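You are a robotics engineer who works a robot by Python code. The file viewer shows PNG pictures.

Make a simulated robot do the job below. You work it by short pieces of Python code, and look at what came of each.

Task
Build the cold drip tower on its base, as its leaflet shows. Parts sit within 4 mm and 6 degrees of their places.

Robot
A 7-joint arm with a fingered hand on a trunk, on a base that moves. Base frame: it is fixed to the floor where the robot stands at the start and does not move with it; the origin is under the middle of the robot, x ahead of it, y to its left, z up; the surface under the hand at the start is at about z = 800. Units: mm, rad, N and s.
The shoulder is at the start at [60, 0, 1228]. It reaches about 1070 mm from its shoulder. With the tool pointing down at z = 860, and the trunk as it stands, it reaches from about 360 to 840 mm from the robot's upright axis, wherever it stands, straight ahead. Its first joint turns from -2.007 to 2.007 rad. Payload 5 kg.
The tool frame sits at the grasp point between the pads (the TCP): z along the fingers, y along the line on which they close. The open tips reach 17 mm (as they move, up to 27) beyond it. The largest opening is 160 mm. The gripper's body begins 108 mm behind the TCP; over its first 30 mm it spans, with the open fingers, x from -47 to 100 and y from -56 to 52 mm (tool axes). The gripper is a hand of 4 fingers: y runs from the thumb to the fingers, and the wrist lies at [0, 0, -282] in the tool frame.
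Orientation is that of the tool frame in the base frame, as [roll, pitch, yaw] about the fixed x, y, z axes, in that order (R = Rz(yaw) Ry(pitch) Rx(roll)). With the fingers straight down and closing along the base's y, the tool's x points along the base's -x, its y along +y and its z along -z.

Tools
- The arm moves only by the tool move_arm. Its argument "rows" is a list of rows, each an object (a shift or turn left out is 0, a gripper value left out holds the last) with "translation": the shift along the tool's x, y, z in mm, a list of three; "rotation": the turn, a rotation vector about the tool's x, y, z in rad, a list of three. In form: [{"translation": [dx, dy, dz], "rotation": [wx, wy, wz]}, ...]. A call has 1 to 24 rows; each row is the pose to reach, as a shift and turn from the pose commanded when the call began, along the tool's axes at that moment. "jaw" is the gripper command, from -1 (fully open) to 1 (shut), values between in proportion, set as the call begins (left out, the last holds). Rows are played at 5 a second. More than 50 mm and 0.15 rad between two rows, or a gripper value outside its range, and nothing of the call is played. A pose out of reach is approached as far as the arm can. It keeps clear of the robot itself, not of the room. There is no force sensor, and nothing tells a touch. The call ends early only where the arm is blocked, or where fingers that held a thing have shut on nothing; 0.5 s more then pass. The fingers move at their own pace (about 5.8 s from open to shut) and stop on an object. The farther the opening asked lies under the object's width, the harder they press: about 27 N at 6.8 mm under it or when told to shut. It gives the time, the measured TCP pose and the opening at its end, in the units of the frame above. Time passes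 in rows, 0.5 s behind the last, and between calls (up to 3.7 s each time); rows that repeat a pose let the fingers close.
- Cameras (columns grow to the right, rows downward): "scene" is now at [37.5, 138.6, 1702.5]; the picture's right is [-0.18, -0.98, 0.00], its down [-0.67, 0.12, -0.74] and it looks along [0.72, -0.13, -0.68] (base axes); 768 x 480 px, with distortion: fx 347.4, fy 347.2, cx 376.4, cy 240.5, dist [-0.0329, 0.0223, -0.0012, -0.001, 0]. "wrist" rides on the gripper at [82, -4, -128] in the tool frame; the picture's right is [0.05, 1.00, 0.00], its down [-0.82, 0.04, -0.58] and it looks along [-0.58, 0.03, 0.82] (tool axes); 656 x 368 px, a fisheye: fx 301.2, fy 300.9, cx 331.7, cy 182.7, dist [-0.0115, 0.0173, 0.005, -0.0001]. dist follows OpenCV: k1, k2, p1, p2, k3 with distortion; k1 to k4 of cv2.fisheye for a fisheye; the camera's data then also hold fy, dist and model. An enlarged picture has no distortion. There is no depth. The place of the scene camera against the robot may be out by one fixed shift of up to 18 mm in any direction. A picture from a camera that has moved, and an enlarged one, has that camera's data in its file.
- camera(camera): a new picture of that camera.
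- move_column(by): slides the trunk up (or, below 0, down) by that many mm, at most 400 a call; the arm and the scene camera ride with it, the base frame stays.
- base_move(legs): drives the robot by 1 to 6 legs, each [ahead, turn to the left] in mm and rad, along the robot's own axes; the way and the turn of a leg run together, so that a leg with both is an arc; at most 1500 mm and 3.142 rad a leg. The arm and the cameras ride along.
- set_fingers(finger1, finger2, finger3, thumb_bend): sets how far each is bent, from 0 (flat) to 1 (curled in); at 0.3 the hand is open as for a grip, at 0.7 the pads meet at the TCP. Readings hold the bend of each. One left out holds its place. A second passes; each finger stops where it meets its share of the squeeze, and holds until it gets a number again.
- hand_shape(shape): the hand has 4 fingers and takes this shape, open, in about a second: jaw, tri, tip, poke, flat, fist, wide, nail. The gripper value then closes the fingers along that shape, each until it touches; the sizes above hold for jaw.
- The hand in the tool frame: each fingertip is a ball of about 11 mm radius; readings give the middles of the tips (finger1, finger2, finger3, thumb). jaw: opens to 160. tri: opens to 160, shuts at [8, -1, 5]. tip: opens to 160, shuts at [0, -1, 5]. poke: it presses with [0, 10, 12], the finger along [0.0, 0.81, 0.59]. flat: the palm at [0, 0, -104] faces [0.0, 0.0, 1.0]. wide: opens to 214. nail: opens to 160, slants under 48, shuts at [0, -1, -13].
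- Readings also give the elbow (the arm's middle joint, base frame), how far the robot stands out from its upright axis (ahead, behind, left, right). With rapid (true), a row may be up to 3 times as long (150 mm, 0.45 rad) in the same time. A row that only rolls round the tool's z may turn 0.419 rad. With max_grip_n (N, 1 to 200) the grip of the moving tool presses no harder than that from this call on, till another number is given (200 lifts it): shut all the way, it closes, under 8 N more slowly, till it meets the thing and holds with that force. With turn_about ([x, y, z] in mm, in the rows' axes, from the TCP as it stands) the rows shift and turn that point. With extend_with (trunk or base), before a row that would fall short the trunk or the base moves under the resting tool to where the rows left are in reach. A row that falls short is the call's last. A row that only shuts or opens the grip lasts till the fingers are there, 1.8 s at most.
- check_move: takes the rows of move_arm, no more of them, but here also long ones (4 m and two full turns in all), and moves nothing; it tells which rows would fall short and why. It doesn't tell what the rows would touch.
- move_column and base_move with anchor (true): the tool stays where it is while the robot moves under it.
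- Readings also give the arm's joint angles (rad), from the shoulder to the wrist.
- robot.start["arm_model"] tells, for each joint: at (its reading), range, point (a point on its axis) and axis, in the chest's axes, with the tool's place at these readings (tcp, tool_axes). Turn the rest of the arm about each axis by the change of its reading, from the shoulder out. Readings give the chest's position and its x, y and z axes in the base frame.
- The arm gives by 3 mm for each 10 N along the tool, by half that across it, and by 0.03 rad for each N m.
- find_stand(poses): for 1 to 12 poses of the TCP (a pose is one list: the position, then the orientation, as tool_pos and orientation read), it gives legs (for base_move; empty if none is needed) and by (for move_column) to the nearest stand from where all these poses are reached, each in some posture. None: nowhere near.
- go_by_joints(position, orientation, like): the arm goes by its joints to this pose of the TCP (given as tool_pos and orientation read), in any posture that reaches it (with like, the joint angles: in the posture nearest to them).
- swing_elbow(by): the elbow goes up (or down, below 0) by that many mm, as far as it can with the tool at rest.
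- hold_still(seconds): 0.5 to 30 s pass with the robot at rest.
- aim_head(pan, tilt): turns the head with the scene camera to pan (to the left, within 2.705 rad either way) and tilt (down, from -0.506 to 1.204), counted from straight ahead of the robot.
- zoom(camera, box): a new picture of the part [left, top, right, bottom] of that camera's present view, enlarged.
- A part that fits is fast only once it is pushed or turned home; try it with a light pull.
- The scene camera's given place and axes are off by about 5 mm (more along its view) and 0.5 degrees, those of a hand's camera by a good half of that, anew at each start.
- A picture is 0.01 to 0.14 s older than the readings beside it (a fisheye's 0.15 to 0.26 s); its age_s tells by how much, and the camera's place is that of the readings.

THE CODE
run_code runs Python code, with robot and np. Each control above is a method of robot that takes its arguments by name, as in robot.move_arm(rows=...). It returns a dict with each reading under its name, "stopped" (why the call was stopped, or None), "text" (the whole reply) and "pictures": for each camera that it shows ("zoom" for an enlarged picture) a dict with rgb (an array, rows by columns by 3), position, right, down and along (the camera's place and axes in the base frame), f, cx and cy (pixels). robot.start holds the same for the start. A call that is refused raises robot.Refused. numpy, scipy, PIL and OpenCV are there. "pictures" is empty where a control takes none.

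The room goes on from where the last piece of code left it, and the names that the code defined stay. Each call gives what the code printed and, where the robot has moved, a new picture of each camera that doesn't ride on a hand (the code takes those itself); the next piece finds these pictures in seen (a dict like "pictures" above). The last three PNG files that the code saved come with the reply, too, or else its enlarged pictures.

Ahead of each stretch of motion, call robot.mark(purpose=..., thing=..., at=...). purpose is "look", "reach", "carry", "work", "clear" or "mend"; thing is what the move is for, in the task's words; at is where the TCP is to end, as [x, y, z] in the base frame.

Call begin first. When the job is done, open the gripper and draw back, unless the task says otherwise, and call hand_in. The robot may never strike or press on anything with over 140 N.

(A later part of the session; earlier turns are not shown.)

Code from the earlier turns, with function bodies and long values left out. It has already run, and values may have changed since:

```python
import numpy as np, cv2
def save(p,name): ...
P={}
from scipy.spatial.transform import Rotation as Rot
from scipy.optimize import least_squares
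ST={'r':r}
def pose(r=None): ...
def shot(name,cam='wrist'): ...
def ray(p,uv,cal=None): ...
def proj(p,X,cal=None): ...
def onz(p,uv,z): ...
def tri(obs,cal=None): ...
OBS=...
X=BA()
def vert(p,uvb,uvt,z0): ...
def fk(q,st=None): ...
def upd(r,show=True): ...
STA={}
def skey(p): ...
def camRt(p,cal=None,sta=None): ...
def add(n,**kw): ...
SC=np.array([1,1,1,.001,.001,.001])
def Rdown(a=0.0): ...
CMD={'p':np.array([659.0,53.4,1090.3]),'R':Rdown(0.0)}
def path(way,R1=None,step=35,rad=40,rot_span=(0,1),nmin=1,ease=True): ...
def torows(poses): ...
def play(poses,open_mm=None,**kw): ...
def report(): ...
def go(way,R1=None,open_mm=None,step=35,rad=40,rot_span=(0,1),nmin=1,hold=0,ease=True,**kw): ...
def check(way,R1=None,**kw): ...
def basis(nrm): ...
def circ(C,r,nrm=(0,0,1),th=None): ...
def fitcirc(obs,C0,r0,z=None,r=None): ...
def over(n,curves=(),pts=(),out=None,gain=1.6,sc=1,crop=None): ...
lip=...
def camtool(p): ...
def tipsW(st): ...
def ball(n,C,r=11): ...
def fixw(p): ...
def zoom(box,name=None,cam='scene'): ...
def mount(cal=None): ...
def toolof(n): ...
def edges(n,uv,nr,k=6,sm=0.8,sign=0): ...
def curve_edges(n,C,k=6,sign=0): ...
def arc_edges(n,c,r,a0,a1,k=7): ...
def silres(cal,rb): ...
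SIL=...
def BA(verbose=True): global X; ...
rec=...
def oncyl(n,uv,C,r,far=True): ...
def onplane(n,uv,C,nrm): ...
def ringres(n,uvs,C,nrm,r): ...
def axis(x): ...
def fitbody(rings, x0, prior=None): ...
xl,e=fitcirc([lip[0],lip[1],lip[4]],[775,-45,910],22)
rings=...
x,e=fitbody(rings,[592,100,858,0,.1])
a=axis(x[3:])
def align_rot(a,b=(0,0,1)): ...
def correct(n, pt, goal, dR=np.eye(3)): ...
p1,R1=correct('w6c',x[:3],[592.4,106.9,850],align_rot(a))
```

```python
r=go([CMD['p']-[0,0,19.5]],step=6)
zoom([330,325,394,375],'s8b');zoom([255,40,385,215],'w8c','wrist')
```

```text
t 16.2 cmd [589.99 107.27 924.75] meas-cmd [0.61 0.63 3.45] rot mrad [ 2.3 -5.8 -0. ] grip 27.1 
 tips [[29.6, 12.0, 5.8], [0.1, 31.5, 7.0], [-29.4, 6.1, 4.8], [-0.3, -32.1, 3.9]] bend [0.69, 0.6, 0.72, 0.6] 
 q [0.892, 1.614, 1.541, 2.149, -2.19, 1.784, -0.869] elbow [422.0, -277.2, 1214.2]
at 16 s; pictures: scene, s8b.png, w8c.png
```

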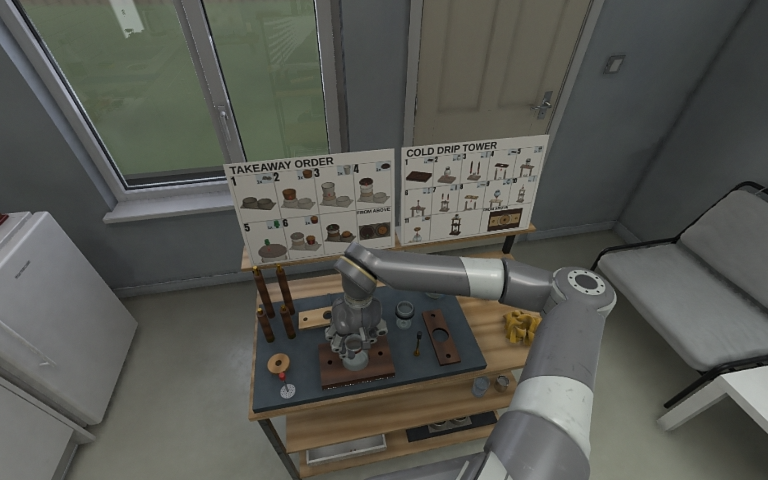

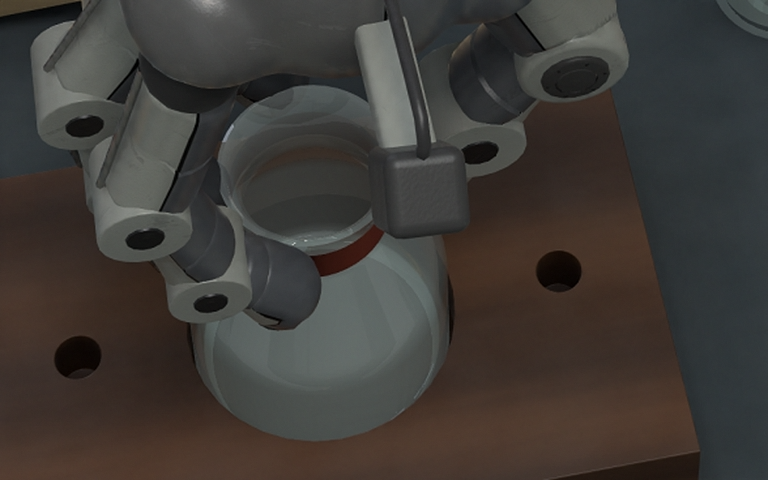

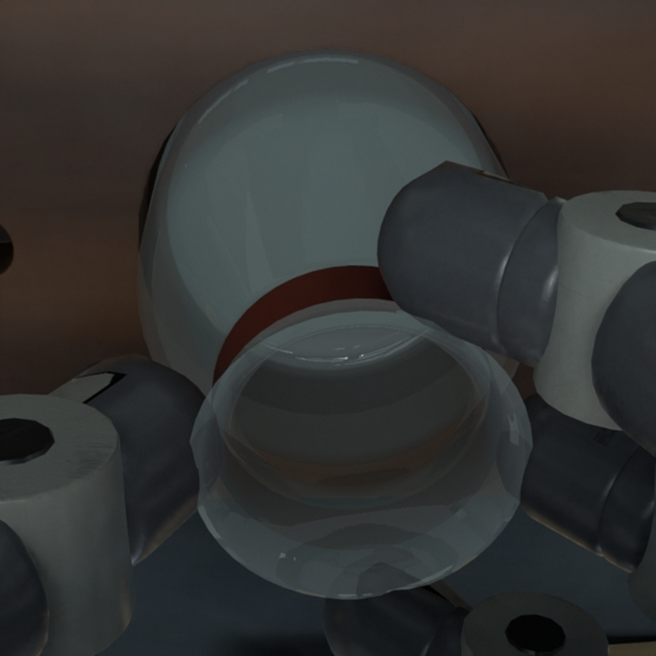

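```python
robot.mark(purpose='clear',thing='carafe',at=list(CMD['p']))
r=upd(robot.hand_shape(shape='tip'),False);report()
ZM=821.2
for n,b,t,t2 in [('LL',(159,339),(79,97),(64,54)),('LR',(277,322),(214,79),(203,36)),('SL',None,(98,328),(90,307)),('SR',None,(236,307),(230,286))]:
    if b is None: B=onz('s2e',{'SL':(128,82),'SR':(253,61)}[n],ZM); b=proj('s2a',B)
    print(n,vert('s2a',b,t,ZM),vert('s2a',b,t2,ZM)[1])
print(X['dsh_hF'],X['filter_disc'],X['needle_disc'])
zoom([295,300,423,400],'s9a')
```

```text
t 17.1 cmd [589.99 107.27 924.75] meas-cmd [2.01 1.13 0.35] rot mrad [ 2.3 -3.8 -0. ] grip 159.6 
 tips [[30.0, 119.3, -9.2], [-0.1, 89.8, 6.4], [-30.5, 117.1, -7.9], [0.4, -89.0, 5.8]] bend [0.06, 0.31, 0.09, 0.32] 
 q [0.892, 1.616, 1.538, 2.147, -2.192, 1.782, -0.867] elbow [421.2, -277.6, 1211.0]
LL (array([796.85, 339.8 , 821.2 ]), array([ 797.16,  338.75, 1004.36])) [ 797.12  338.89 1032.73]
LR (array([796.46, 280.13, 821.2 ]), array([ 796.79,  278.51, 1004.76])) [ 796.85  278.2  1032.93]
SL (array([711.26, 338.78, 821.2 ]), array([711.43, 338.27, 945.24])) [711.41 338.33 960.58]
SR (array([711.95, 278.65, 821.2 ]), array([712.04, 278.25, 944.88])) [712.06 278.18 960.12]
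[ 695.34 -143.17  833.33] [544.93 288.73 824.07] [588.67 -63.47 823.77]
at 17 s; pictures: scene, s9a.png
```

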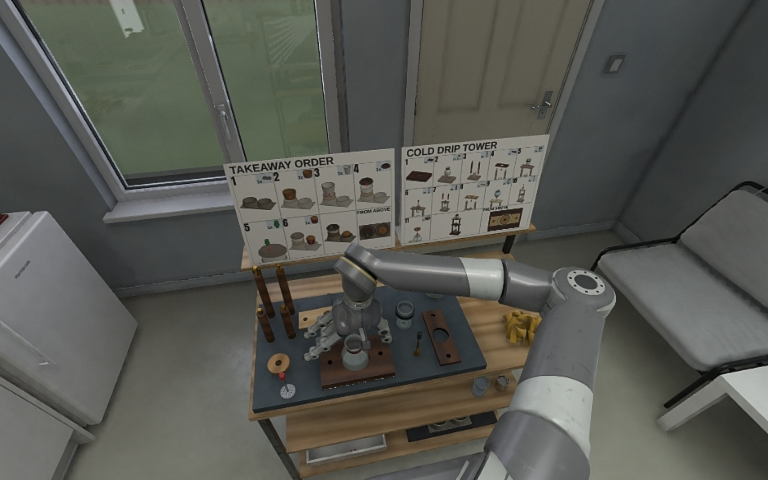

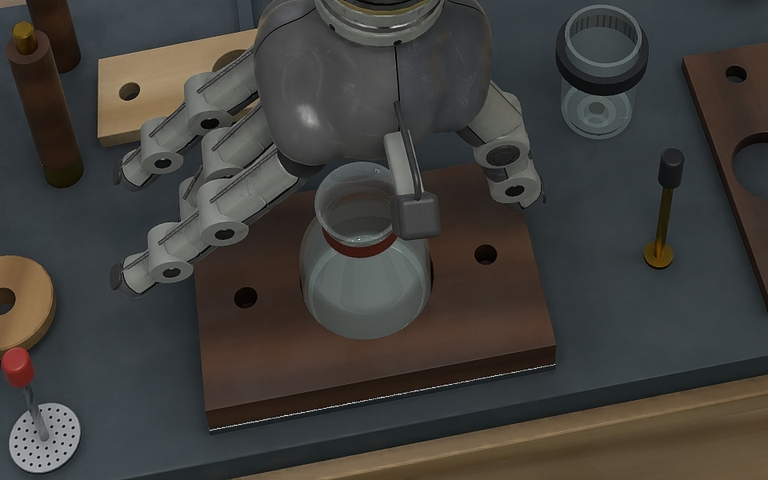

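```python
RY=Rdown(-np.pi/2)
way=[[590,107,1075],[760,248,1075],[796,279,1060]]
check(way,RY,rot_span=(.15,.95))
robot.mark(purpose='reach',thing='first long post',at=[796,279,988])
r=go(way,RY,open_mm=58,step=33,rad=70,rot_span=(.15,.95),hold=1)
shot('w10');zoom([215,20,445,250],'w10a','wrist');zoom([245,238,405,338],'s10a')
```

```text
every row is in reach
fingertips at the last pose, as now bent (base frame): [[916.0, 309.0, 1069.0], [886.0, 279.0, 1053.0], [914.0, 249.0, 1068.0], [708.0, 279.0, 1054.0]]
t 21.0 cmd [ 796.  279. 1060.] meas-cmd [ 1.8 -0.3  1.7] rot mrad [ 0.   1.6 -1.8] grip 57.5 
 tips [[29.7, 124.8, -15.5], [-0.1, 39.1, 6.0], [-29.9, 122.1, -11.2], [-0.2, -42.3, 4.1]] bend [0.01, 0.56, 0.03, 0.56] 
 q [0.126, 1.438, 1.665, 1.042, -2.236, 2.131, 0.195] elbow [532.8, -9.0, 1283.2]
at 21 s; pictures: scene, w10.png, w10a.png, s10a.png
```

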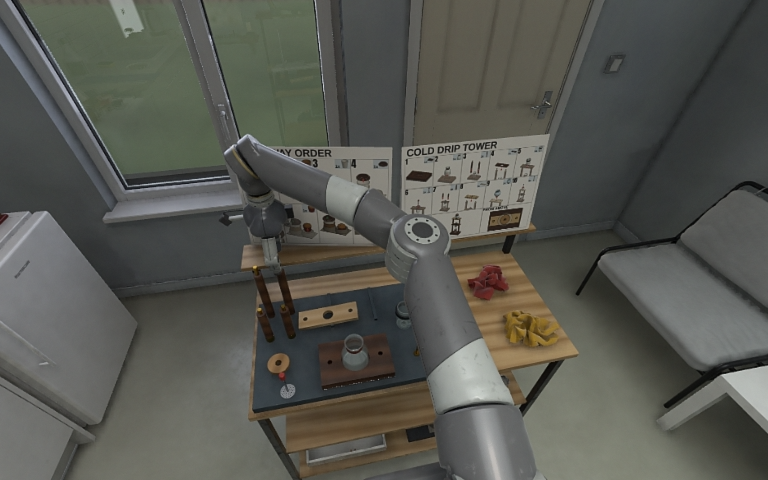

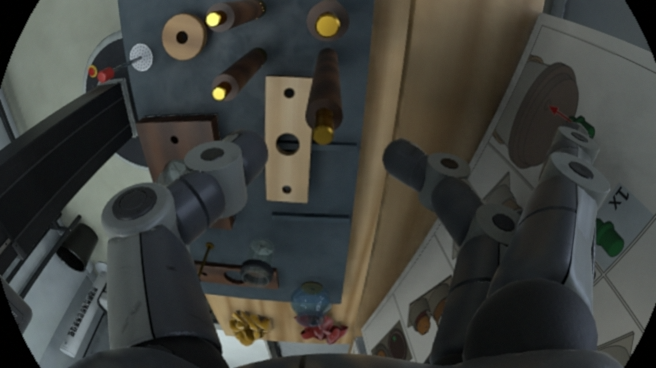

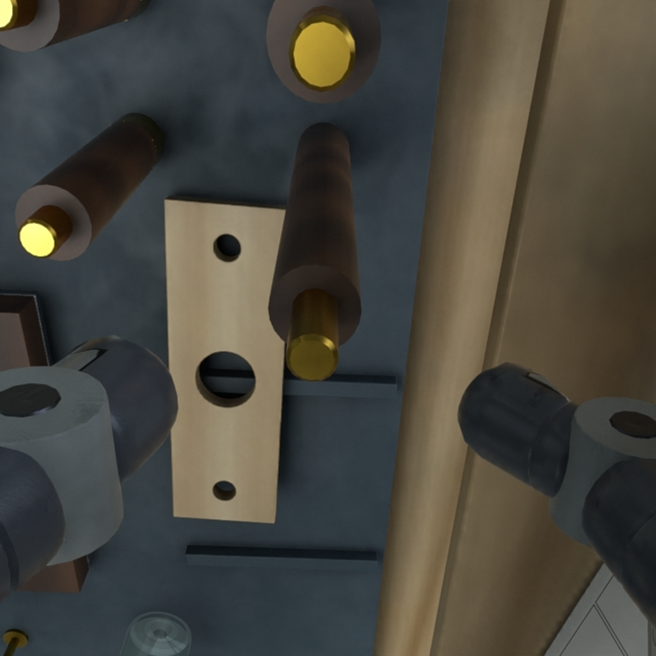

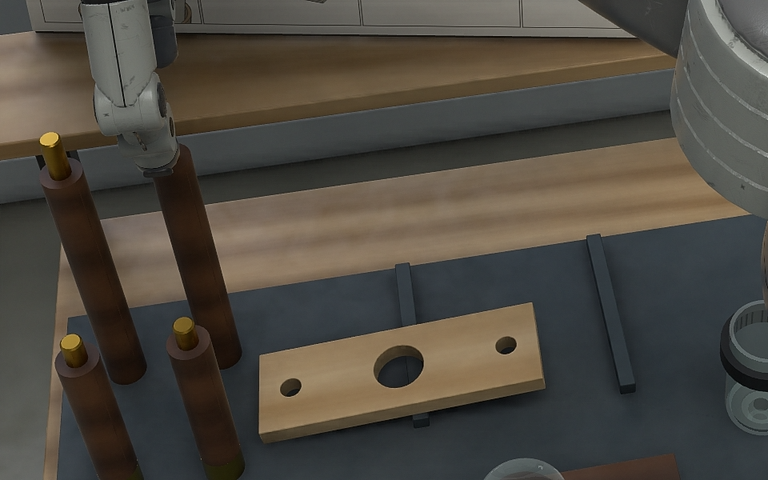

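```python
add('w10a',lsh_hL=(227.5,247.5),lsh_hR=(224,490.5),lsh_cNL=(165,199),lsh_cNR=(173.5,516),lsh_cFR=(275,522.5),pLR=(311.5,357.5),pLL=(323,54),pSR=(37.5,240))
add('s10a',lsh_hL=(290.5,387),lsh_hR=(506,345),lsh_cFL=(259.5,354.5),lsh_cFR=(532.5,302.5),lsh_cNL=(259,433),pLL=(50,139.5),pSR=(183,325),pSL=(70.5,342))
add('s2a',pLL=(64,54),pLR=(203,36),pSL=(90,307),pSR=(230,286))
SIL+=[('w10a',1,arc_edges('w10a',(512,415),53,130,255)),('w10a',3,arc_edges('w10a',(120,398),58,-70,30))]
BA(['base_h','p','lsh'])
def linefit(obs,x0):
    def f(x):
        r=[]
        for n,uv in obs:
            t,d=ray(n,uv);c=np.cross(d,[x[2],1,0]);r.append(np.dot(np.array([x[0],280,x[1]])-t,c)/np.linalg.norm(c))
        return r
    s=least_squares(f,x0);return s.x,s.fun
print(linefit([('w10a',(563,0)),('w10a',(502,360)),('s10a',(0,147)),('s10a',(670,45))],[900,950,0]))
print(linefit([('w10a',(548,0)),('w10a',(487,360)),('s10a',(0,160)),('s10a',(670,65))],[900,950,0]))
```

```text
cal [ 2.99  7.53 -7.59  7.34 -1.46 -0.67  1.58  2.58  6.26 -3.17  6.67 -2.04] 
sd [1.8  1.75 2.   1.81 1.93 1.6  0.25 0.27 0.47 1.54 1.49 1.64] 144.87865817380083
scene [  37.5  138.6 1702.5] [ 0.09 -0.17 -0.09 -0.    0.21 -0.16]
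scene [  37.9  138.1 1702.7] [-0.06  0.23 -0.06  0.15  0.36  0.16]
scene [ 123.2  138.5 1702.7] [ 0.04  0.19 -0.08  0.24  0.09  0.78]
scene [ 125.4  138.9 1699.1] [ 0.04  0.05  0.04 -0.12 -0.18  0.39]
scene [ 125.6  138.5 1706.5] [-0.05 -0.49 -0.31  0.37 -0.56 -2.67]
scene [ 125.6  138.8 1702.5] [ 0.13 -0.07  0.11  0.07  0.04 -0.02]
scene [ 125.9  138.4 1703.3] [-0.16  0.33  0.24 -0.31 -0.05  0.98]
wrist [ 491.5   47.1 1217.8] [-0.47 -0.18  2.02 -0.29 -0.08 -0.64]
wrist [ 511.   102.5 1071.2] [ 0.04 -0.63  0.43  1.06  0.71 -0.33]
wrist [ 576.5   48.  1218.6] [-1.37  3.25  8.02  2.82  0.71 -0.78]
wrist [ 681.6  -48.3 1127.8] [ 0.96 -0.3  -0.84 -0.29  0.93  0.4 ]
wrist [ 698.8  -50.1 1038.8] [-0.71  0.75 -0.08 -3.27 -1.2   0.22]
wrist [ 793.7  358.4 1188.5] [ 0.16  0.12 -0.02 -0.75 -0.05  1.49]
base_hL [591.26 175.02 849.26] [0.54 0.54 0.71] [0.4 0.3 0.1 0.3 0.6 0.3 0.7]
base_hR [592.52  38.8  849.28] [0.53 0.49 0.71] [0.3 0.3 0.2 0.1 0.8 0.3 0.3 0.2 0.3]
lsh_hL [751.62 235.65 835.26] [0.57 0.54 0.75] [0.8 0.5 0.2 0.4 0.2 1.  0.3 0.3 0.3 0.4 0.4 0.1]
lsh_hR [747.51 100.09 850.46] [0.49 0.44 0.73] [0.7 0.1 0.9 0.3 0.1 0.6 0.5 0.1 0.8 0.6 0.7 0.2]
lsh_cNL [722.73 255.95 832.98] [0.57 0.57 0.76] [1.6 0.6 0.4 0.7 0.2 1.  0.4 0.5 0.5 0.4]
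lsh_cNR [717.4   80.88 852.19] [0.48 0.44 0.73] [0.3 0.6 0.9 1.1 0.8 0.4 0.5 0.2 0.2]
lsh_cFL [781.85 254.95 832.62] [0.65 0.62 0.82] [0.7 0.9 0.7 1.3 0.7 2.3 0.6]
lsh_cFR [775.34  79.85 854.  ] [0.62 0.45 0.88] [1.2 0.8 0.8 1.  6.7 1.  0.3 2.6 0.9]
pLR [ 794.81  278.3  1034.74] [0.53 0.58 0.74] [0.1 0.2]
pLL [ 794.64  338.81 1034.75] [0.59 0.58 0.85] [0.  0.5 0.4]
pSR [709.58 277.87 963.03] [0.56 0.56 0.68] [0.4 0.5 0.3]
pSL [704.16 336.46 969.15] [156.83  52.78 194.4 ] [0.3 0.2]
(array([853.26, 979.49,  -0.03]), array([ 0.02, -0.02, -0.01,  0.01]))
(array([851.55, 968.56,  -0.02]), array([ 0.24, -0.24, -0.08,  0.08]))
at 21 s; pictures: none, as the robot has not moved
```

```python
del OBS['pSL']
for uv in [(35,33),(300,38),(600,42)]: print(onz('s10a',uv,980))
for uv in [(558,655),(604,575)]: print(onz('w10a',uv,980))
zoom([430,0,656,226],'w10b','wrist'); zoom([225,185,353,265],'s10b')
print(fitcirc([('w10a',[(270,310),(361,310),(316,264)]),('s2a',[(188,82),(240,76),(216,99)])],[795,278,1006],12))
print(fitcirc([('w10a',[(267,38),(380,38),(324,103)]),('s2a',[(52,101),(106,94),(80,117)])],[795,338,1006],12))
print(fitcirc([('w10a',[(290,52),(357,52),(323,92)])],[795,338,1006],5,z=1033.8))
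print(toolof('w10a'))
```

```text
[948.34 371.69 980.  ]
[912.71 204.88 980.  ]
[874.18  17.1  980.  ]
[903.6  118.19 980.  ]
[910.61 164.62 980.  ]
(array([ 795.06,  278.52, 1005.64,   11.79]), np.float64(0.4363285610928962))
(array([ 794.5 ,  338.63, 1006.24,   11.98]), np.float64(0.10174475250687998))
(array([ 794.73,  338.64, 1033.8 ,    6.09]), np.float64(5.275779813018744e-13))
(array([ 798.5 ,  277.63, 1061.08]), array([[ 0.,  1., -0.],
       [ 1., -0.,  0.],
       [ 0., -0., -1.]]))
at 21 s; pictures: w10b.png, s10b.png
```

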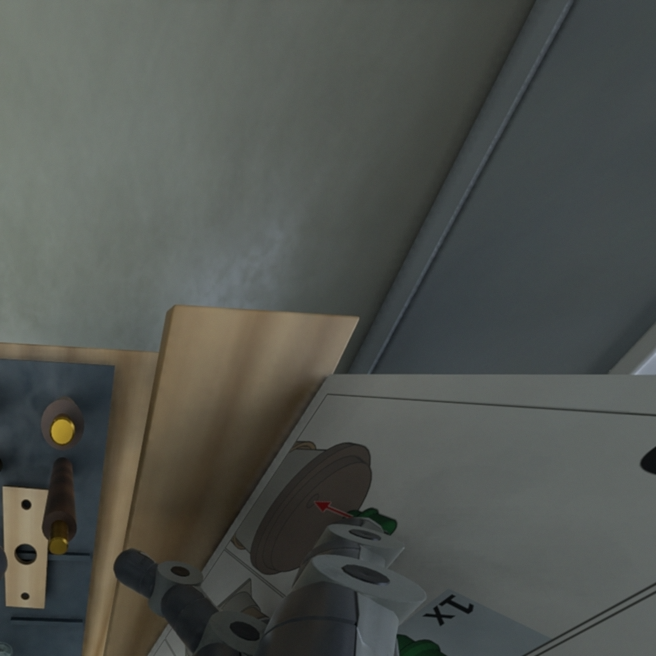

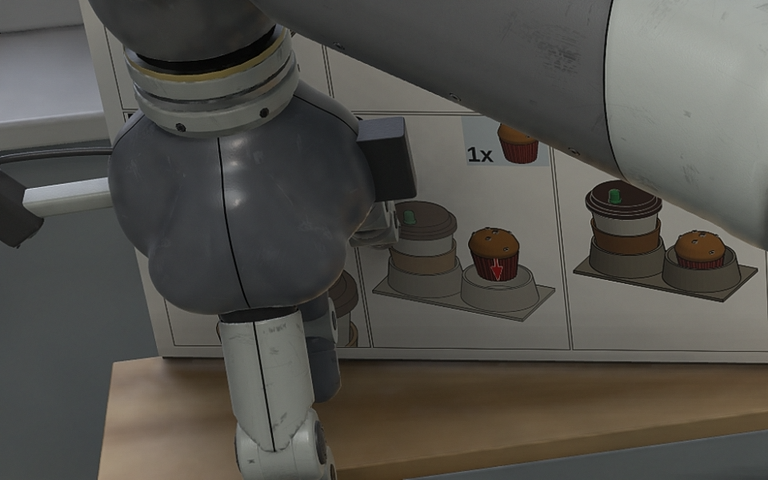

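```python
c0,e=tri([('w10b',(327,374.5)),('s10b',(163,357))]);print(c0,e)
def pl(n,a,b): t,d=ray(n,a);_,d2=ray(n,b);c=np.cross(d,d2);return c/np.linalg.norm(c)
u=np.cross(pl('w10b',(327,374.5),(655,374.5)),pl('s10b',(163,357),(78,0)));u/=np.linalg.norm(u);u*=np.sign(u[2]);print(u)
v=onz('s10b',(760,362),c0[2])-c0;v/=np.linalg.norm(v);print(v)
BN=np.cross(u,v);BN/=np.linalg.norm(BN);BN*=-np.sign(BN[0]);BC=c0;print(BN)
tp,tR=toolof('w10a');T=np.array(ST['r']['fingertips'])
print('clear now',(tp+T@tR.T-BC)@BN-11)
for a,z in [(-80,1060),(-70,1055),(-60,1045),(-45,1030),(-45,998),(-35,998)]:
    print(a,z,(np.array([795,279,z])+T@Rdown(np.radians(a)).T-BC)@BN-11)
```

```text
[948.67 370.98 980.99] [0.12 0.12]
[ 0.1  -0.04  0.99]
[-0.19 -0.98  0.  ]
[-0.98  0.19  0.11]
clear now [ 11.56  87.29   2.47 166.93]
-80 1060 [ 26.3   92.75   6.95 168.39]
-70 1055 [ 39.92  95.18  11.09 164.59]
-60 1045 [ 55.76  98.09  18.32 159.16]
-45 1030 [ 83.56 104.08  35.37 149.27]
-45 998 [ 80.12 100.64  31.93 145.83]
-35 998 [101.55 106.57  47.97 139.39]
at 21 s; pictures: none, as the robot has not moved
```

```python
R45=Rdown(-np.pi/4)
robot.mark(purpose='reach',thing='first long post',at=[793.3,280.3,996])
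r=go([[793.3,280.3,996]],R45,open_mm=42,step=12,rot_span=(0,.7),hold=1)
zoom([215,20,445,250],'w11a','wrist');zoom([245,238,405,338],'s11a')
```

```text
t 23.1 cmd [793.3 280.3 996. ] meas-cmd [-0.6  0.5 -1.4] rot mrad [ 2.4  3.2 -0.2] grip 41.5 
 tips [[29.9, 124.6, -13.9], [-0.3, 30.3, 6.5], [-30.3, 124.2, -14.8], [-0.3, -32.5, 4.1]] bend [0.01, 0.6, 0.01, 0.6] 
 q [0.148, 1.497, 1.585, 1.101, -2.155, 1.974, -0.478] elbow [537.2, -15.5, 1255.7]
at 23 s; pictures: scene, w11a.png, s11a.png
```

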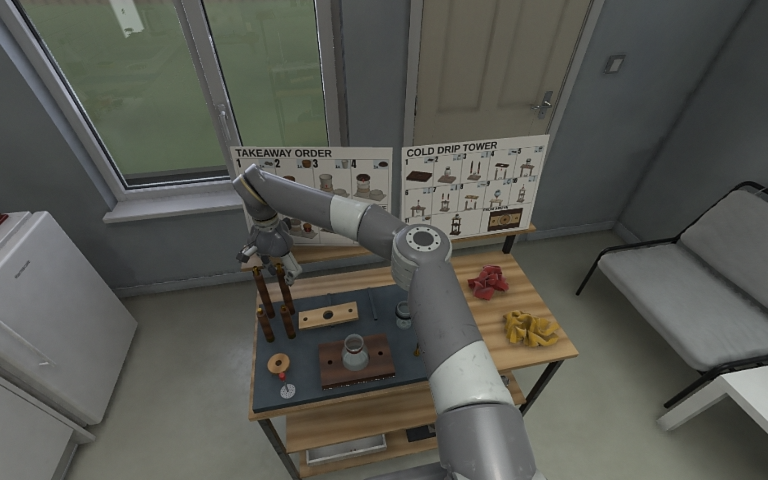

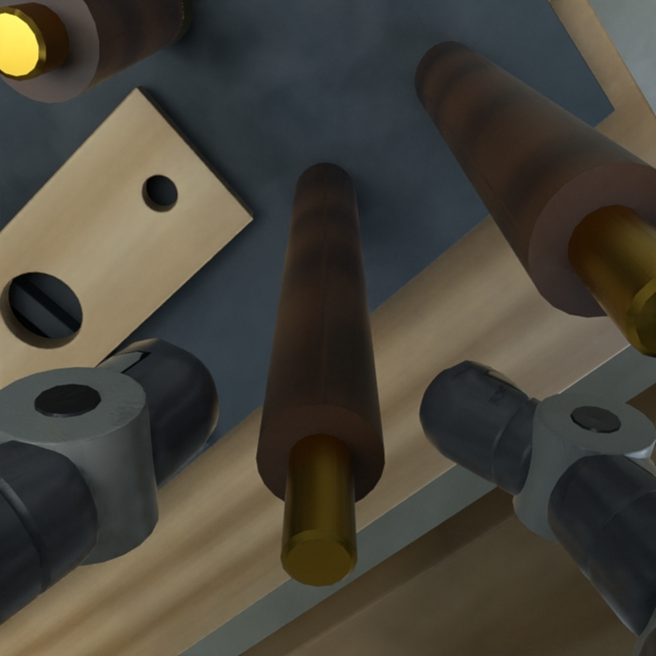

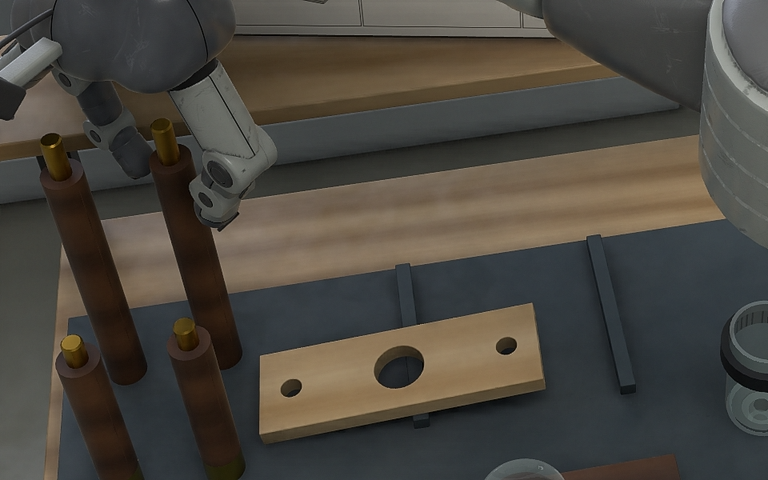

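```python
def locate(*pics,show=True):
    ob=[(n,k,uv) for k in OBS if k in X for n,uv in OBS[k] if n in pics]
    for n in pics: camRt(P[n])
    key=P[pics[0]]['_k']
    def f(x):
        STA[key]=x*SC
        return np.concatenate([x/[.7,.7,.7,2,2,2]]+[(proj(n,X[k])-uv)/0.8 for n,k,uv in ob])
    s=least_squares(f,np.zeros(6),loss='soft_l1',f_scale=2);STA[key]=s.x*SC
    if show: print('locate',pics,s.x,(s.fun[6:]*.8).round(1))
def silh(n,O,a,r,h0,h1,m=14):
    _,t=camRt(P[n]);v=t-O;v=v-a*(v@a);L=np.linalg.norm(v);v/=L;w=np.cross(a,v);hs=np.linspace(h0,h1,m)[:,None]
    return [O+a*hs+r*(v*r/L+sg*w*np.sqrt(1-r*r/L/L)) for sg in (1,-1)]
def neararc(n,O,a,r,h,span=70,far=False,m=13):
    _,t=camRt(P[n]);v=t-O;v=v-a*(v@a);v/=np.linalg.norm(v);w=np.cross(a,v);th=np.radians(np.linspace(-span,span,m))[:,None]
    return O+a*h+r*((-1 if far else 1)*v*np.cos(th)+w*np.sin(th))
def lineres(n,uvs,O,a,r):
    res=[]
    for uv in uvs:
        t,d=ray(n,uv);c=np.cross(d,a);res.append(abs((O-t)@c)/np.linalg.norm(c)-r)
    return res
def autofit(feats,x0,ks=(8,4,3),prior=None,thr=1.2,draw=True,show=True):
    # feats: (pic,'side',r,h0,h1) or (pic,'near'/'far',r,h,span)
    x=np.array(x0,float)
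    for k in ks:
        O,a=x[:3],axis(x[3:5]);E=[]
        for ft in feats:
            n,kind,r=ft[:3]
            cs=silh(n,O,a,r,ft[3],ft[4]) if kind=='side' else [neararc(n,O,a,r,ft[3],ft[4],kind=='far',max(9,int(ft[4]/5)))]
            if kind=='side' and len(ft)>5: cs=[cs[ft[5]]]
            e=[curve_edges(n,c,k) for c in cs];E.append(np.concatenate([q[s>thr] for q,s in e]))
        def parts(x):
            O,a=x[:3],axis(x[3:5])
            return [np.array(lineres(ft[0],e,O,a,ft[2]) if ft[1]=='side' else ringres(ft[0],e,O+a*ft[3],a,ft[2])) for ft,e in zip(feats,E)]
        def f(x): return np.concatenate(parts(x)+[(x-x0)*[.01,.01,.01,1,1]]+([np.array(prior(x))] if prior else []))
        x=least_squares(f,x,loss='cauchy',f_scale=.3,x_scale=[1,1,1,.01,.01]).x
    if show:
        for ft,p_ in zip(feats,parts(x)): print(' ',ft,len(p_),'med %.2f mad %.2f'%((np.median(p_),np.median(np.abs(p_-np.median(p_)))) if len(p_) else (0,0)))
        print('fit',x[:3],'slope mrad',(x[3:]*1000).round(1))
    if draw:
        O,a=x[:3],axis(x[3:5]);ims=[]
        for n in dict.fromkeys(ft[0] for ft in feats):
            cs=[]
            for ft in feats:
                if ft[0]==n: cs+=silh(n,O,a,ft[2],ft[3],ft[4]) if ft[1]=='side' else [neararc(n,O,a,ft[2],ft[3],ft[4],ft[1]=='far',max(9,int(ft[4]/5)))]
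            over(n,[np.concatenate(cs)])
    return x
add('w11a',lsh_hL=(160,193),lsh_cNL=(136.5,88),pLR=(318.5,560))
add('s11a',lsh_hL=(291,387.5),lsh_hR=(506.5,345.5),lsh_cFL=(260,355),lsh_cFR=(533,303),pLR=(162.5,125))
locate('w11a');locate('s11a')
x=autofit([('w11a','side',12,10,180),('w11a','near',12,0,70),('w11a','far',12,184.3,90),('w11a','side',5.9,198,210),('s11a','side',12,10,120),('s11a','near',12,0,70)],[794.9,278.4,821.7,0,0])
tp,tR=toolof('w11a');print(tp,tR.T@(x[:3]+axis(x[3:])*(tp[2]-5.3-x[2])-tp))
```

```text
locate ('w11a',) [ 0.17  0.46  0.68 -1.98  4.2   1.79] [ 0.8  0.6  0.2 -0.2 -0.4 -0. ]
locate ('s11a',) [ 0.01  0.    0.08  0.13 -0.24 -0.45] [ 0.4 -0.1  0.2  0.2 -0.2  0.3 -0.6 -0.5  0.2  0. ]
  ('w11a', 'side', 12, 10, 180) 26 med -0.23 mad 0.11
  ('w11a', 'near', 12, 0, 70) 14 med -0.16 mad 0.06
  ('w11a', 'far', 12, 184.3, 90) 12 med 0.05 mad 0.10
  ('w11a', 'side', 5.9, 198, 210) 28 med -0.05 mad 0.00
  ('s11a', 'side', 12, 10, 120) 28 med -0.23 mad 0.18
  ('s11a', 'near', 12, 0, 70) 12 med 0.89 mad 0.35
fit [795.15 279.46 823.73] slope mrad [-5.1 -1.9]
[795.13 279.99 994.64] [-0.02 -1.22  5.3 ]
at 23 s; pictures: o_w11a.png, o_s11a.png
```

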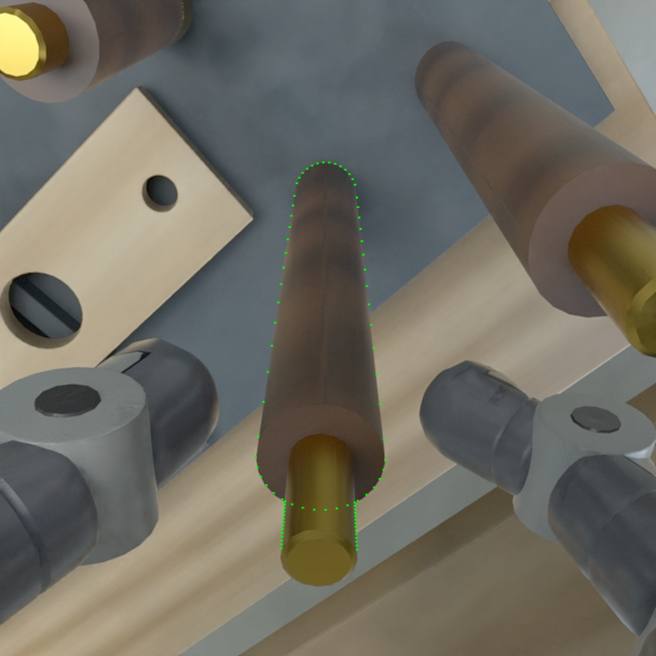

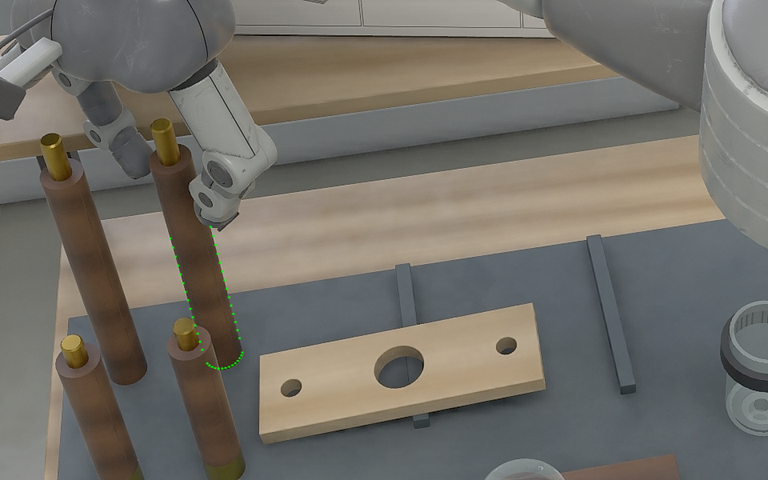

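```python
robot.mark(purpose='reach',thing='first long post',at=list(CMD['p']))
r=go([CMD['p']],open_mm=0,max_grip_n=16)
zoom([215,20,445,250],'w12a','wrist');zoom([245,238,405,338],'s12a')
```

```text
t 24.8 cmd [793.3 280.3 996. ] meas-cmd [-0.5  0.6 -1.6] rot mrad [ 2.4  3.2 -0.2] grip 20.3 
 tips [[30.0, 110.4, -4.2], [0.7, 19.3, 5.7], [-30.4, 112.0, -4.2], [0.2, -21.8, 2.2]] bend [0.13, 0.66, 0.13, 0.65] 
 q [0.15, 1.497, 1.587, 1.103, -2.157, 1.972, -0.476] elbow [537.2, -15.5, 1255.7]
at 25 s; pictures: scene, w12a.png, s12a.png
```

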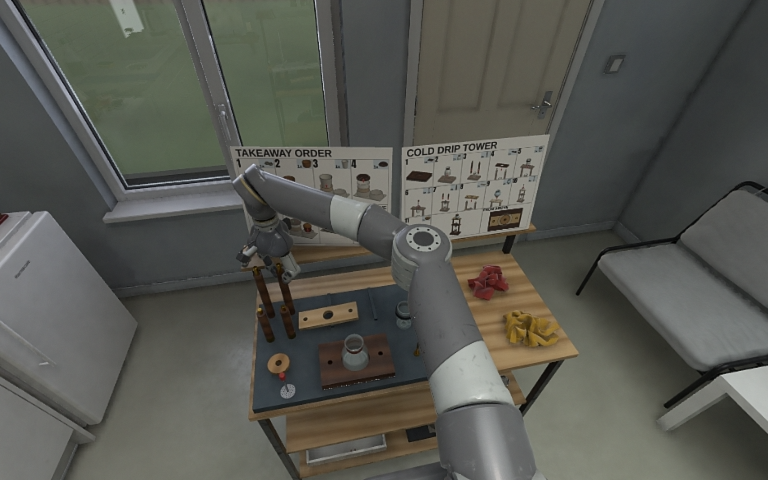

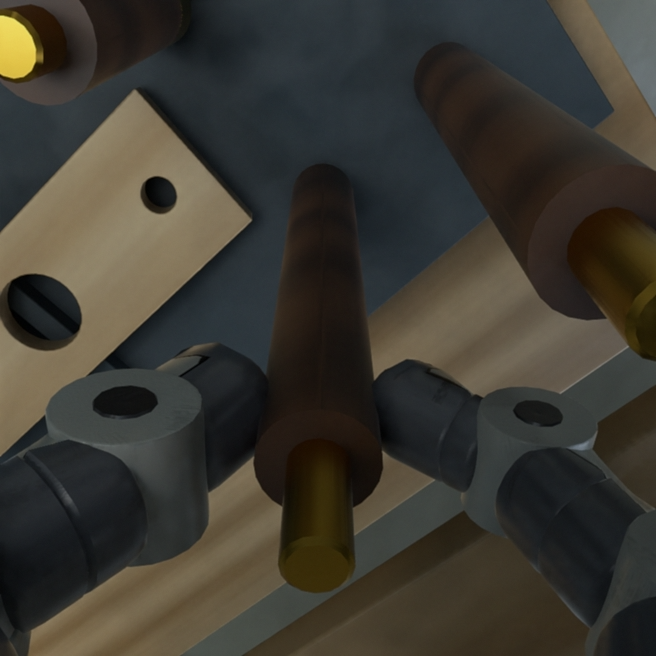

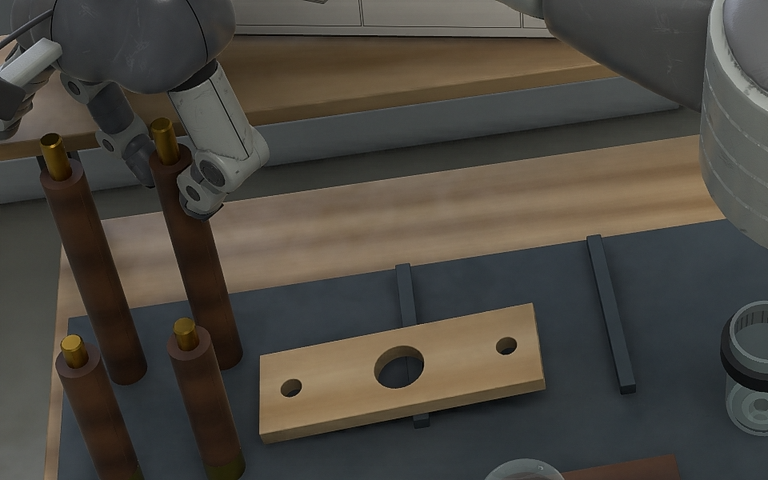

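```python
def chain(*segs):
    # segs: dicts for path(); builds one list of poses
    keep=dict(CMD);out=[]
    for s in segs:
        ps=path(**s);out+=ps;CMD['p'],CMD['R']=ps[-1]
    CMD.update(keep);return out
p=CMD['p'].copy()
robot.mark(purpose='carry',thing='first long post',at=[591.5,38.8,1024])
ps=chain(dict(way=[p+[0,0,5]],ease=False),dict(way=[p+[0,0,30]],step=13,ease=False),dict(way=[p+[0,0,85],[685,50,1080],[591.5,38.8,1075],[591.5,38.8,1052]],R1=RY,step=34,rot_span=(.3,.9)))
print(len(ps))
r=play(ps+[ps[-1]])
shot('w13');zoom([215,20,445,250],'w13a','wrist');zoom([310,270,470,390],'s13a')
```

```text
19
t 29.3 cmd [ 591.5   38.8 1052. ] meas-cmd [ 2.2 -0.1  1. ] rot mrad [ 2.   3.6 -0.8] grip 20.0 
 tips [[29.7, 94.3, 4.3], [0.7, 19.3, 5.7], [-29.3, 97.6, 3.2], [0.2, -21.8, 2.2]] bend [0.27, 0.66, 0.24, 0.65] 
 q [0.956, 1.56, 1.834, 2.089, -2.234, 2.251, 0.342] elbow [401.2, -295.6, 1245.6]
at 29 s; pictures: scene, w13.png, w13a.png, s13a.png
```

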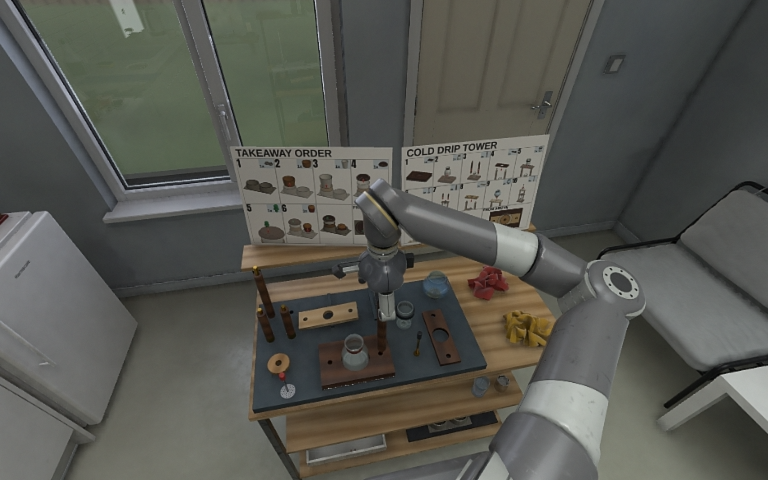

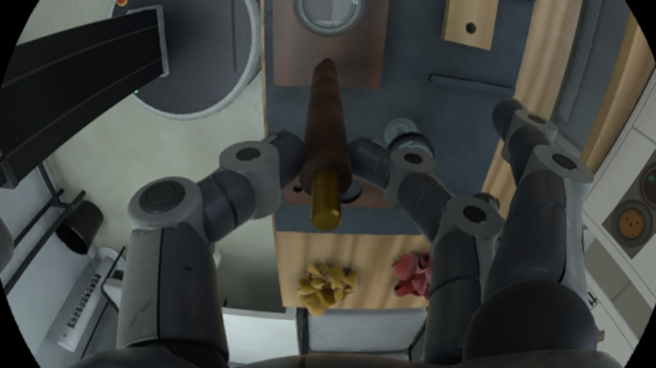

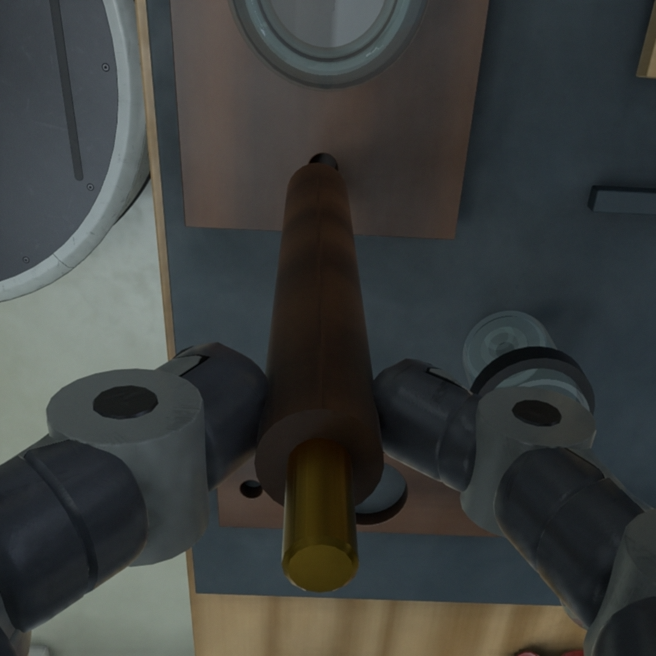

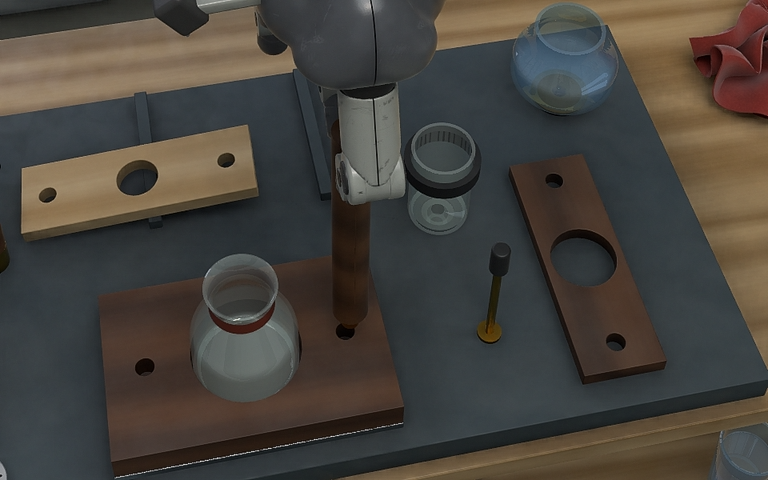

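```python
zoom([265,10,390,100],'w13b','wrist');zoom([346,325,418,385],'s13b')
add('w13a',base_cNR=(185,226),base_cFR=(455,238.5))
add('s13a',base_hL=(144.5,367),base_cNL=(112,459),base_cNR=(403,407),base_cFL=(100,295),lsh_hL=(47.5,194.5),lsh_hR=(226.5,160),dsh_hF=(554,180.5),dsh_hN=(615.5,341.5))
locate('w13a');locate('s13a')
def hole_fit(n,C,r0,a0=0,a1=360,k=5,fixr=False,show=True):
    c=np.r_[C[:2],r0]
    for kk in (k,3):
        e,s=curve_edges(n,circ([c[0],c[1],C[2]],c[2],th=np.radians(np.linspace(a0,a1,30))),kk);e=e[s>1]
        Q=np.array([onz(n,uv,C[2]) for uv in e])
        so=least_squares(lambda c:np.r_[np.linalg.norm(Q[:,:2]-c[:2],axis=1)-c[2],(c[2]-r0)*(30 if fixr else .01)],c,loss='soft_l1',f_scale=.2);c=so.x
    if show: print(n,'circle',c,'off',c[:2]-C[:2],'n',len(e),'mad %.2f'%np.median(np.abs(so.fun)))
    return c
for n in ['w1a','w2a','w6a','s2b']: hole_fit(n,X['base_hR'],6.7)
```

```text
locate ('w13a',) [ 0.84  0.11  0.74 -0.91  2.03  1.26] [-0.9  0.3  1.8 -0.3]
locate ('s13a',) [-0.03 -0.03 -0.34 -0.25 -0.15  0.2 ] [ 0.4 -0.4 -1.7 -0.2 -0.5  2.   0.5 -1.1  0.2  0.3  0.   0.2  0.6 -0.1  0.1 -0.3]
w1a circle [592.47  38.56   6.35] off [-0.05 -0.23] n 30 mad 0.01
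w2a circle [592.38  38.67   6.46] off [-0.14 -0.13] n 30 mad 0.07
w6a circle [592.6   38.73   6.39] off [ 0.08 -0.06] n 30 mad 0.02
s2b circle [592.69  38.9    6.39] off [0.18 0.1 ] n 30 mad 0.01
at 29 s; pictures: w13b.png, s13b.png
```

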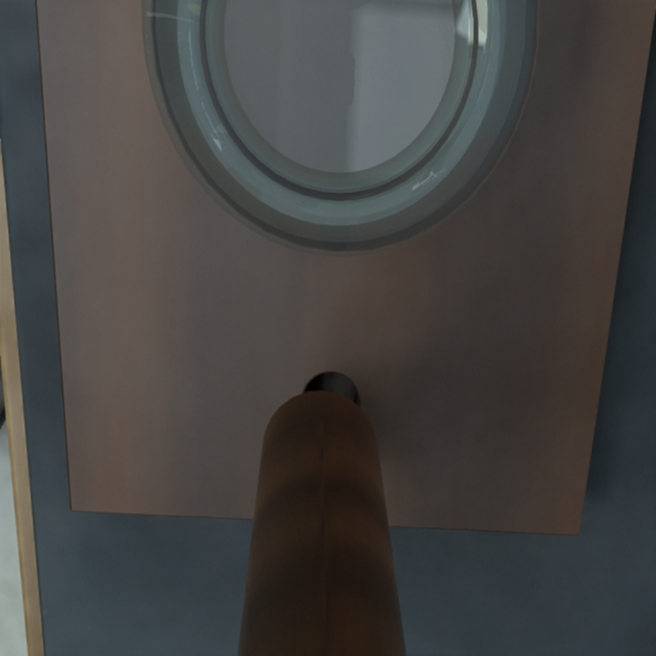

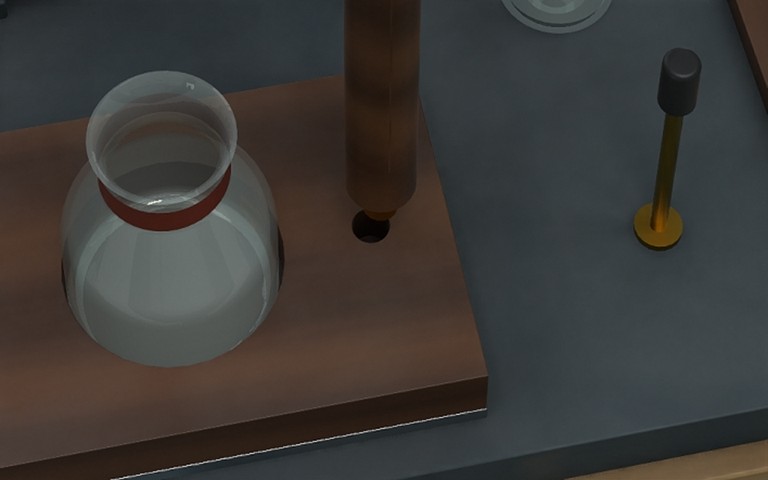

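```python
def seg(A,B,t0=0.05,t1=0.95,m=14): return np.array(A)+(np.array(B)-np.array(A))*np.linspace(t0,t1,m)[:,None]
def arc(C,r,a0=0,a1=360,m=20): return circ(C,r,th=np.radians(np.linspace(a0,a1,m)))
def locate2(items,ks=(7,3),w=0.5,sig=(.7,.7,.7,2,2,2),show=True):
    # items: (pic, 3D curve[, weight])
    for it in items: camRt(P[it[0]])
    key=P[items[0][0]]['_k'];x=STA.get(key,np.zeros(6))/SC
    for k in ks:
        D=[]
        for it in items:
            n,c=it[:2];uv=proj(n,c);tg=np.gradient(uv,axis=0);nr=np.stack([tg[:,1],-tg[:,0]],1);nr/=np.linalg.norm(nr,axis=1)[:,None]
            e,s=edges(n,uv,nr,k);g=s>1.0;D.append((n,c[g],e[g],nr[g],it[2] if len(it)>2 else 1))
        def f(x):
            STA[key]=x*SC
            return np.concatenate([x/sig]+[((proj(n,c)-e)*nr).sum(1)*w*ww for n,c,e,nr,ww in D if len(c)])
        s=least_squares(f,x,loss='cauchy',f_scale=1);x=s.x;STA[key]=x*SC
    if show: print('loc',items[0][0],x,[(len(c),round(float(np.median(((proj(n,c)-e)*nr).sum(1))),1)) if len(c) else None for n,c,e,nr,ww in D])
HR=np.array([592.55,38.7,849.27]);HL=X['base_hL'].copy()
cNL,cNR,cFL,cFR=[X['base_c'+k] for k in('NL','NR','FL','FR')]
print(basis((0,0,1)))
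locate2([('w13b',arc(HR,6.4,10,160),2),('w13b',seg(cNR,cFR,.03,.3),.5),('w13b',seg(cNR,cFR,.7,.97),.5),('w13b',seg(cFR,cFL,.03,.5),.5),('w13b',seg(cNR,cNL,.03,.5),.5)])
locate2([('s13b',arc(HR,6.4,60,290),2),('s13a',arc(HL,6.4)),('s13a',arc(X['dsh_hN'],6.6),.5),('s13a',arc(X['dsh_hF'],6.6),.5)])
def postfeat(wa,wb,sa,sb,L=184.3,top=120): return [(wb,'side',11.8,5,70),(wb,'near',11.8,0,70),(wa,'side',11.8,70,150),(wa,'side',5.85,L+14,L+26),(wa,'far',5.85,L+27.5,70),(sb,'side',11.8,5,80),(sb,'near',11.8,0,70),(sa,'side',11.8,70,top)]
x=autofit(postfeat('w13a','w13b','s13a','s13b'),[591,37,878,.01,.01])
```

```text
(array([1., 0., 0.]), array([0., 1., 0.]), array([0., 0., 1.]))
loc w13b [ 1.67  0.02  2.37 -0.04  0.91 -0.01] [(20, -0.0), (14, 0.9), (14, 0.8), (14, 0.2), (14, 0.4)]
loc s13b [ 0.01  0.01  0.03 -0.2   0.08  0.25] [(20, -0.0), (20, -0.2), (20, -0.0), (20, -0.1)]
  ('w13b', 'side', 11.8, 5, 70) 28 med 0.08 mad 0.02
  ('w13b', 'near', 11.8, 0, 70) 14 med 0.01 mad 0.03
  ('w13a', 'side', 11.8, 70, 150) 28 med -0.00 mad 0.00
  ('w13a', 'side', 5.85, 198.3, 210.3) 28 med -0.12 mad 0.03
  ('w13a', 'far', 5.85, 211.8, 70) 14 med -0.00 mad 0.12
  ('s13b', 'side', 11.8, 5, 80) 27 med -0.15 mad 0.22
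  ('s13b', 'near', 11.8, 0, 70) 13 med 0.03 mad 0.09
  ('s13a', 'side', 11.8, 70, 120) 27 med -0.15 mad 0.14
fit [590.63  36.02 880.41] slope mrad [20.3 -0.6]
at 29 s; pictures: o_w13a.png, o_s13b.png, o_s13a.png
```

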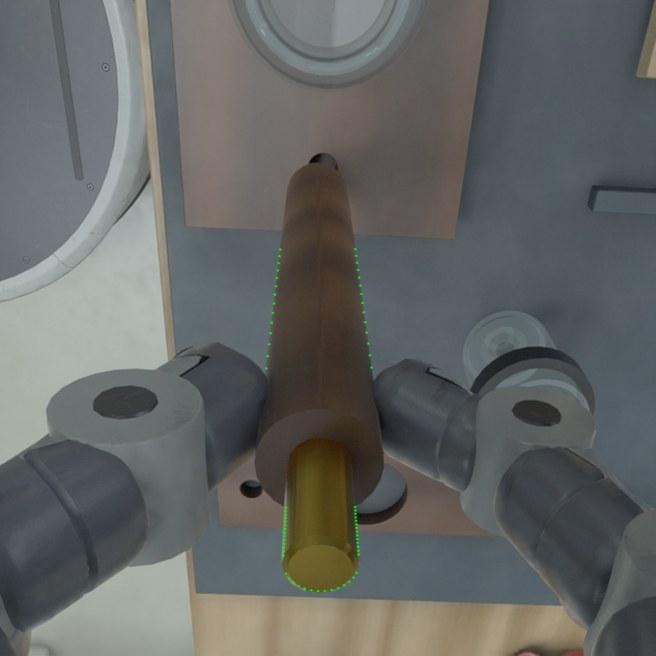

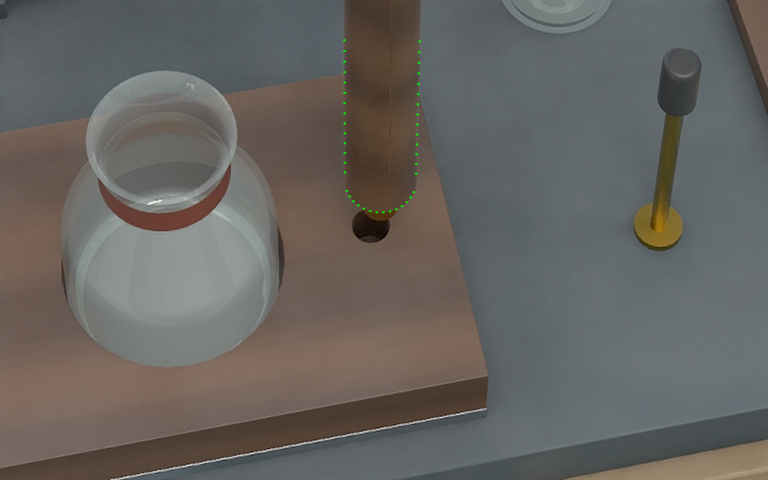

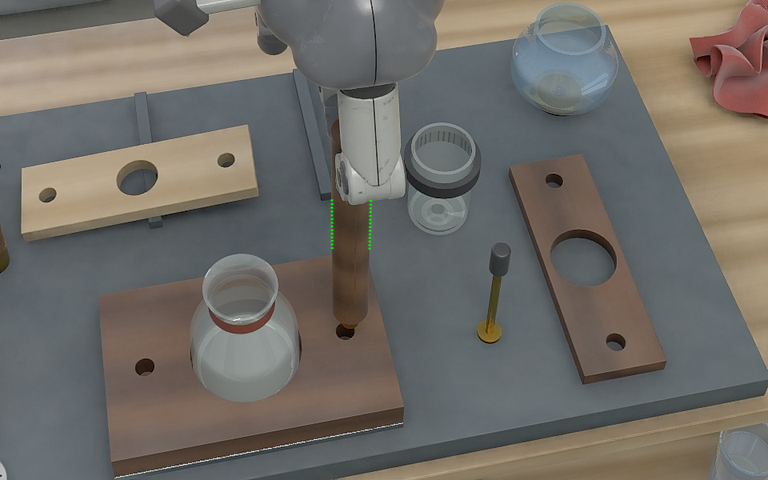

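```python
p1,R1=correct('w13a',x[:3],HR+[0,0,21],align_rot(axis(x[3:])));print(p1)
r=go([p1],R1,nmin=3,hold=1)
def postlookR(i,x0):
    wa,wb,sa,sb=['%s%d%s'%(c,i,l) for c,l in('wa','wb','sa','sb')]
    zoom([215,20,445,250],wa,'wrist');zoom([310,270,470,390],sa);zoom([265,10,390,100],wb,'wrist');zoom([346,325,418,385],sb)
    locate2([(wb,seg(cNR,cFR,.03,.3)),(wb,seg(cNR,cFR,.7,.97)),(wb,seg(cFR,cFL,.03,.5)),(wb,seg(cNR,cNL,.03,.5))],ks=(12,6,3))
    locate2([(sa,arc(HL,6.4)),(sa,arc(X['dsh_hN'],6.6),.5),(sa,arc(X['dsh_hF'],6.6),.5)],ks=(6,4,3))
    if x0[2]>866:
        locate2([(sb,arc(HR,6.4,120,230),2),(sa,arc(HL,6.4)),(sa,arc(X['dsh_hN'],6.6),.5),(sa,arc(X['dsh_hF'],6.6),.5)],ks=(3,))
    return autofit(postfeat(wa,wb,sa,sb),x0)
x=postlookR(14,np.r_[HR+[0,0,21],0,0])
over('s14b',[arc(HR,6.4,m=40)],crop=[290,160,450,280],sc=4)
```

```text
[ 589.96   41.58 1041.92]
t 30.1 cmd [ 589.96   41.58 1041.92] meas-cmd [1.44 1.52 0.68] rot mrad [-3.4  0.7  2.2] grip 20.0 
 tips [[29.7, 94.3, 4.3], [0.7, 19.3, 5.7], [-29.3, 97.6, 3.2], [0.2, -21.8, 2.2]] bend [0.27, 0.66, 0.24, 0.65] 
 q [0.96, 1.576, 1.82, 2.119, -2.258, 2.231, 0.374] elbow [402.1, -297.3, 1235.6]
loc w14b [ 0.78  0.24 -1.48 -0.15  1.15  0.44] [None, None, (14, -0.2), (14, 0.0)]
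loc s14a [ 0.02  0.03  0.05 -0.25  0.17  0.3 ] [(18, -0.2), (20, -0.0), (20, -0.2)]
loc s14b [ 0.01  0.01  0.07 -0.12  0.1   0.22] [(20, 0.0), (18, -0.1), (20, -0.0), (20, -0.2)]
  ('w14b', 'side', 11.8, 5, 70) 16 med 0.01 mad 0.05
  ('w14b', 'near', 11.8, 0, 70) 3 med 0.16 mad 0.25
  ('w14a', 'side', 11.8, 70, 150) 15 med 0.11 mad 0.07
  ('w14a', 'side', 5.85, 198.3, 210.3) 28 med 0.11 mad 0.04
  ('w14a', 'far', 5.85, 211.8, 70) 14 med 0.05 mad 0.10
  ('s14b', 'side', 11.8, 5, 80) 28 med -0.24 mad 0.17
  ('s14b', 'near', 11.8, 0, 70) 14 med 0.11 mad 0.05
  ('s14a', 'side', 11.8, 70, 120) 27 med -0.15 mad 0.15
fit [592.51  38.6  870.28] slope mrad [-5.1  3.1]
at 30 s; pictures: scene, o_w14a.png, o_s14a.png, o_s14b.png
```

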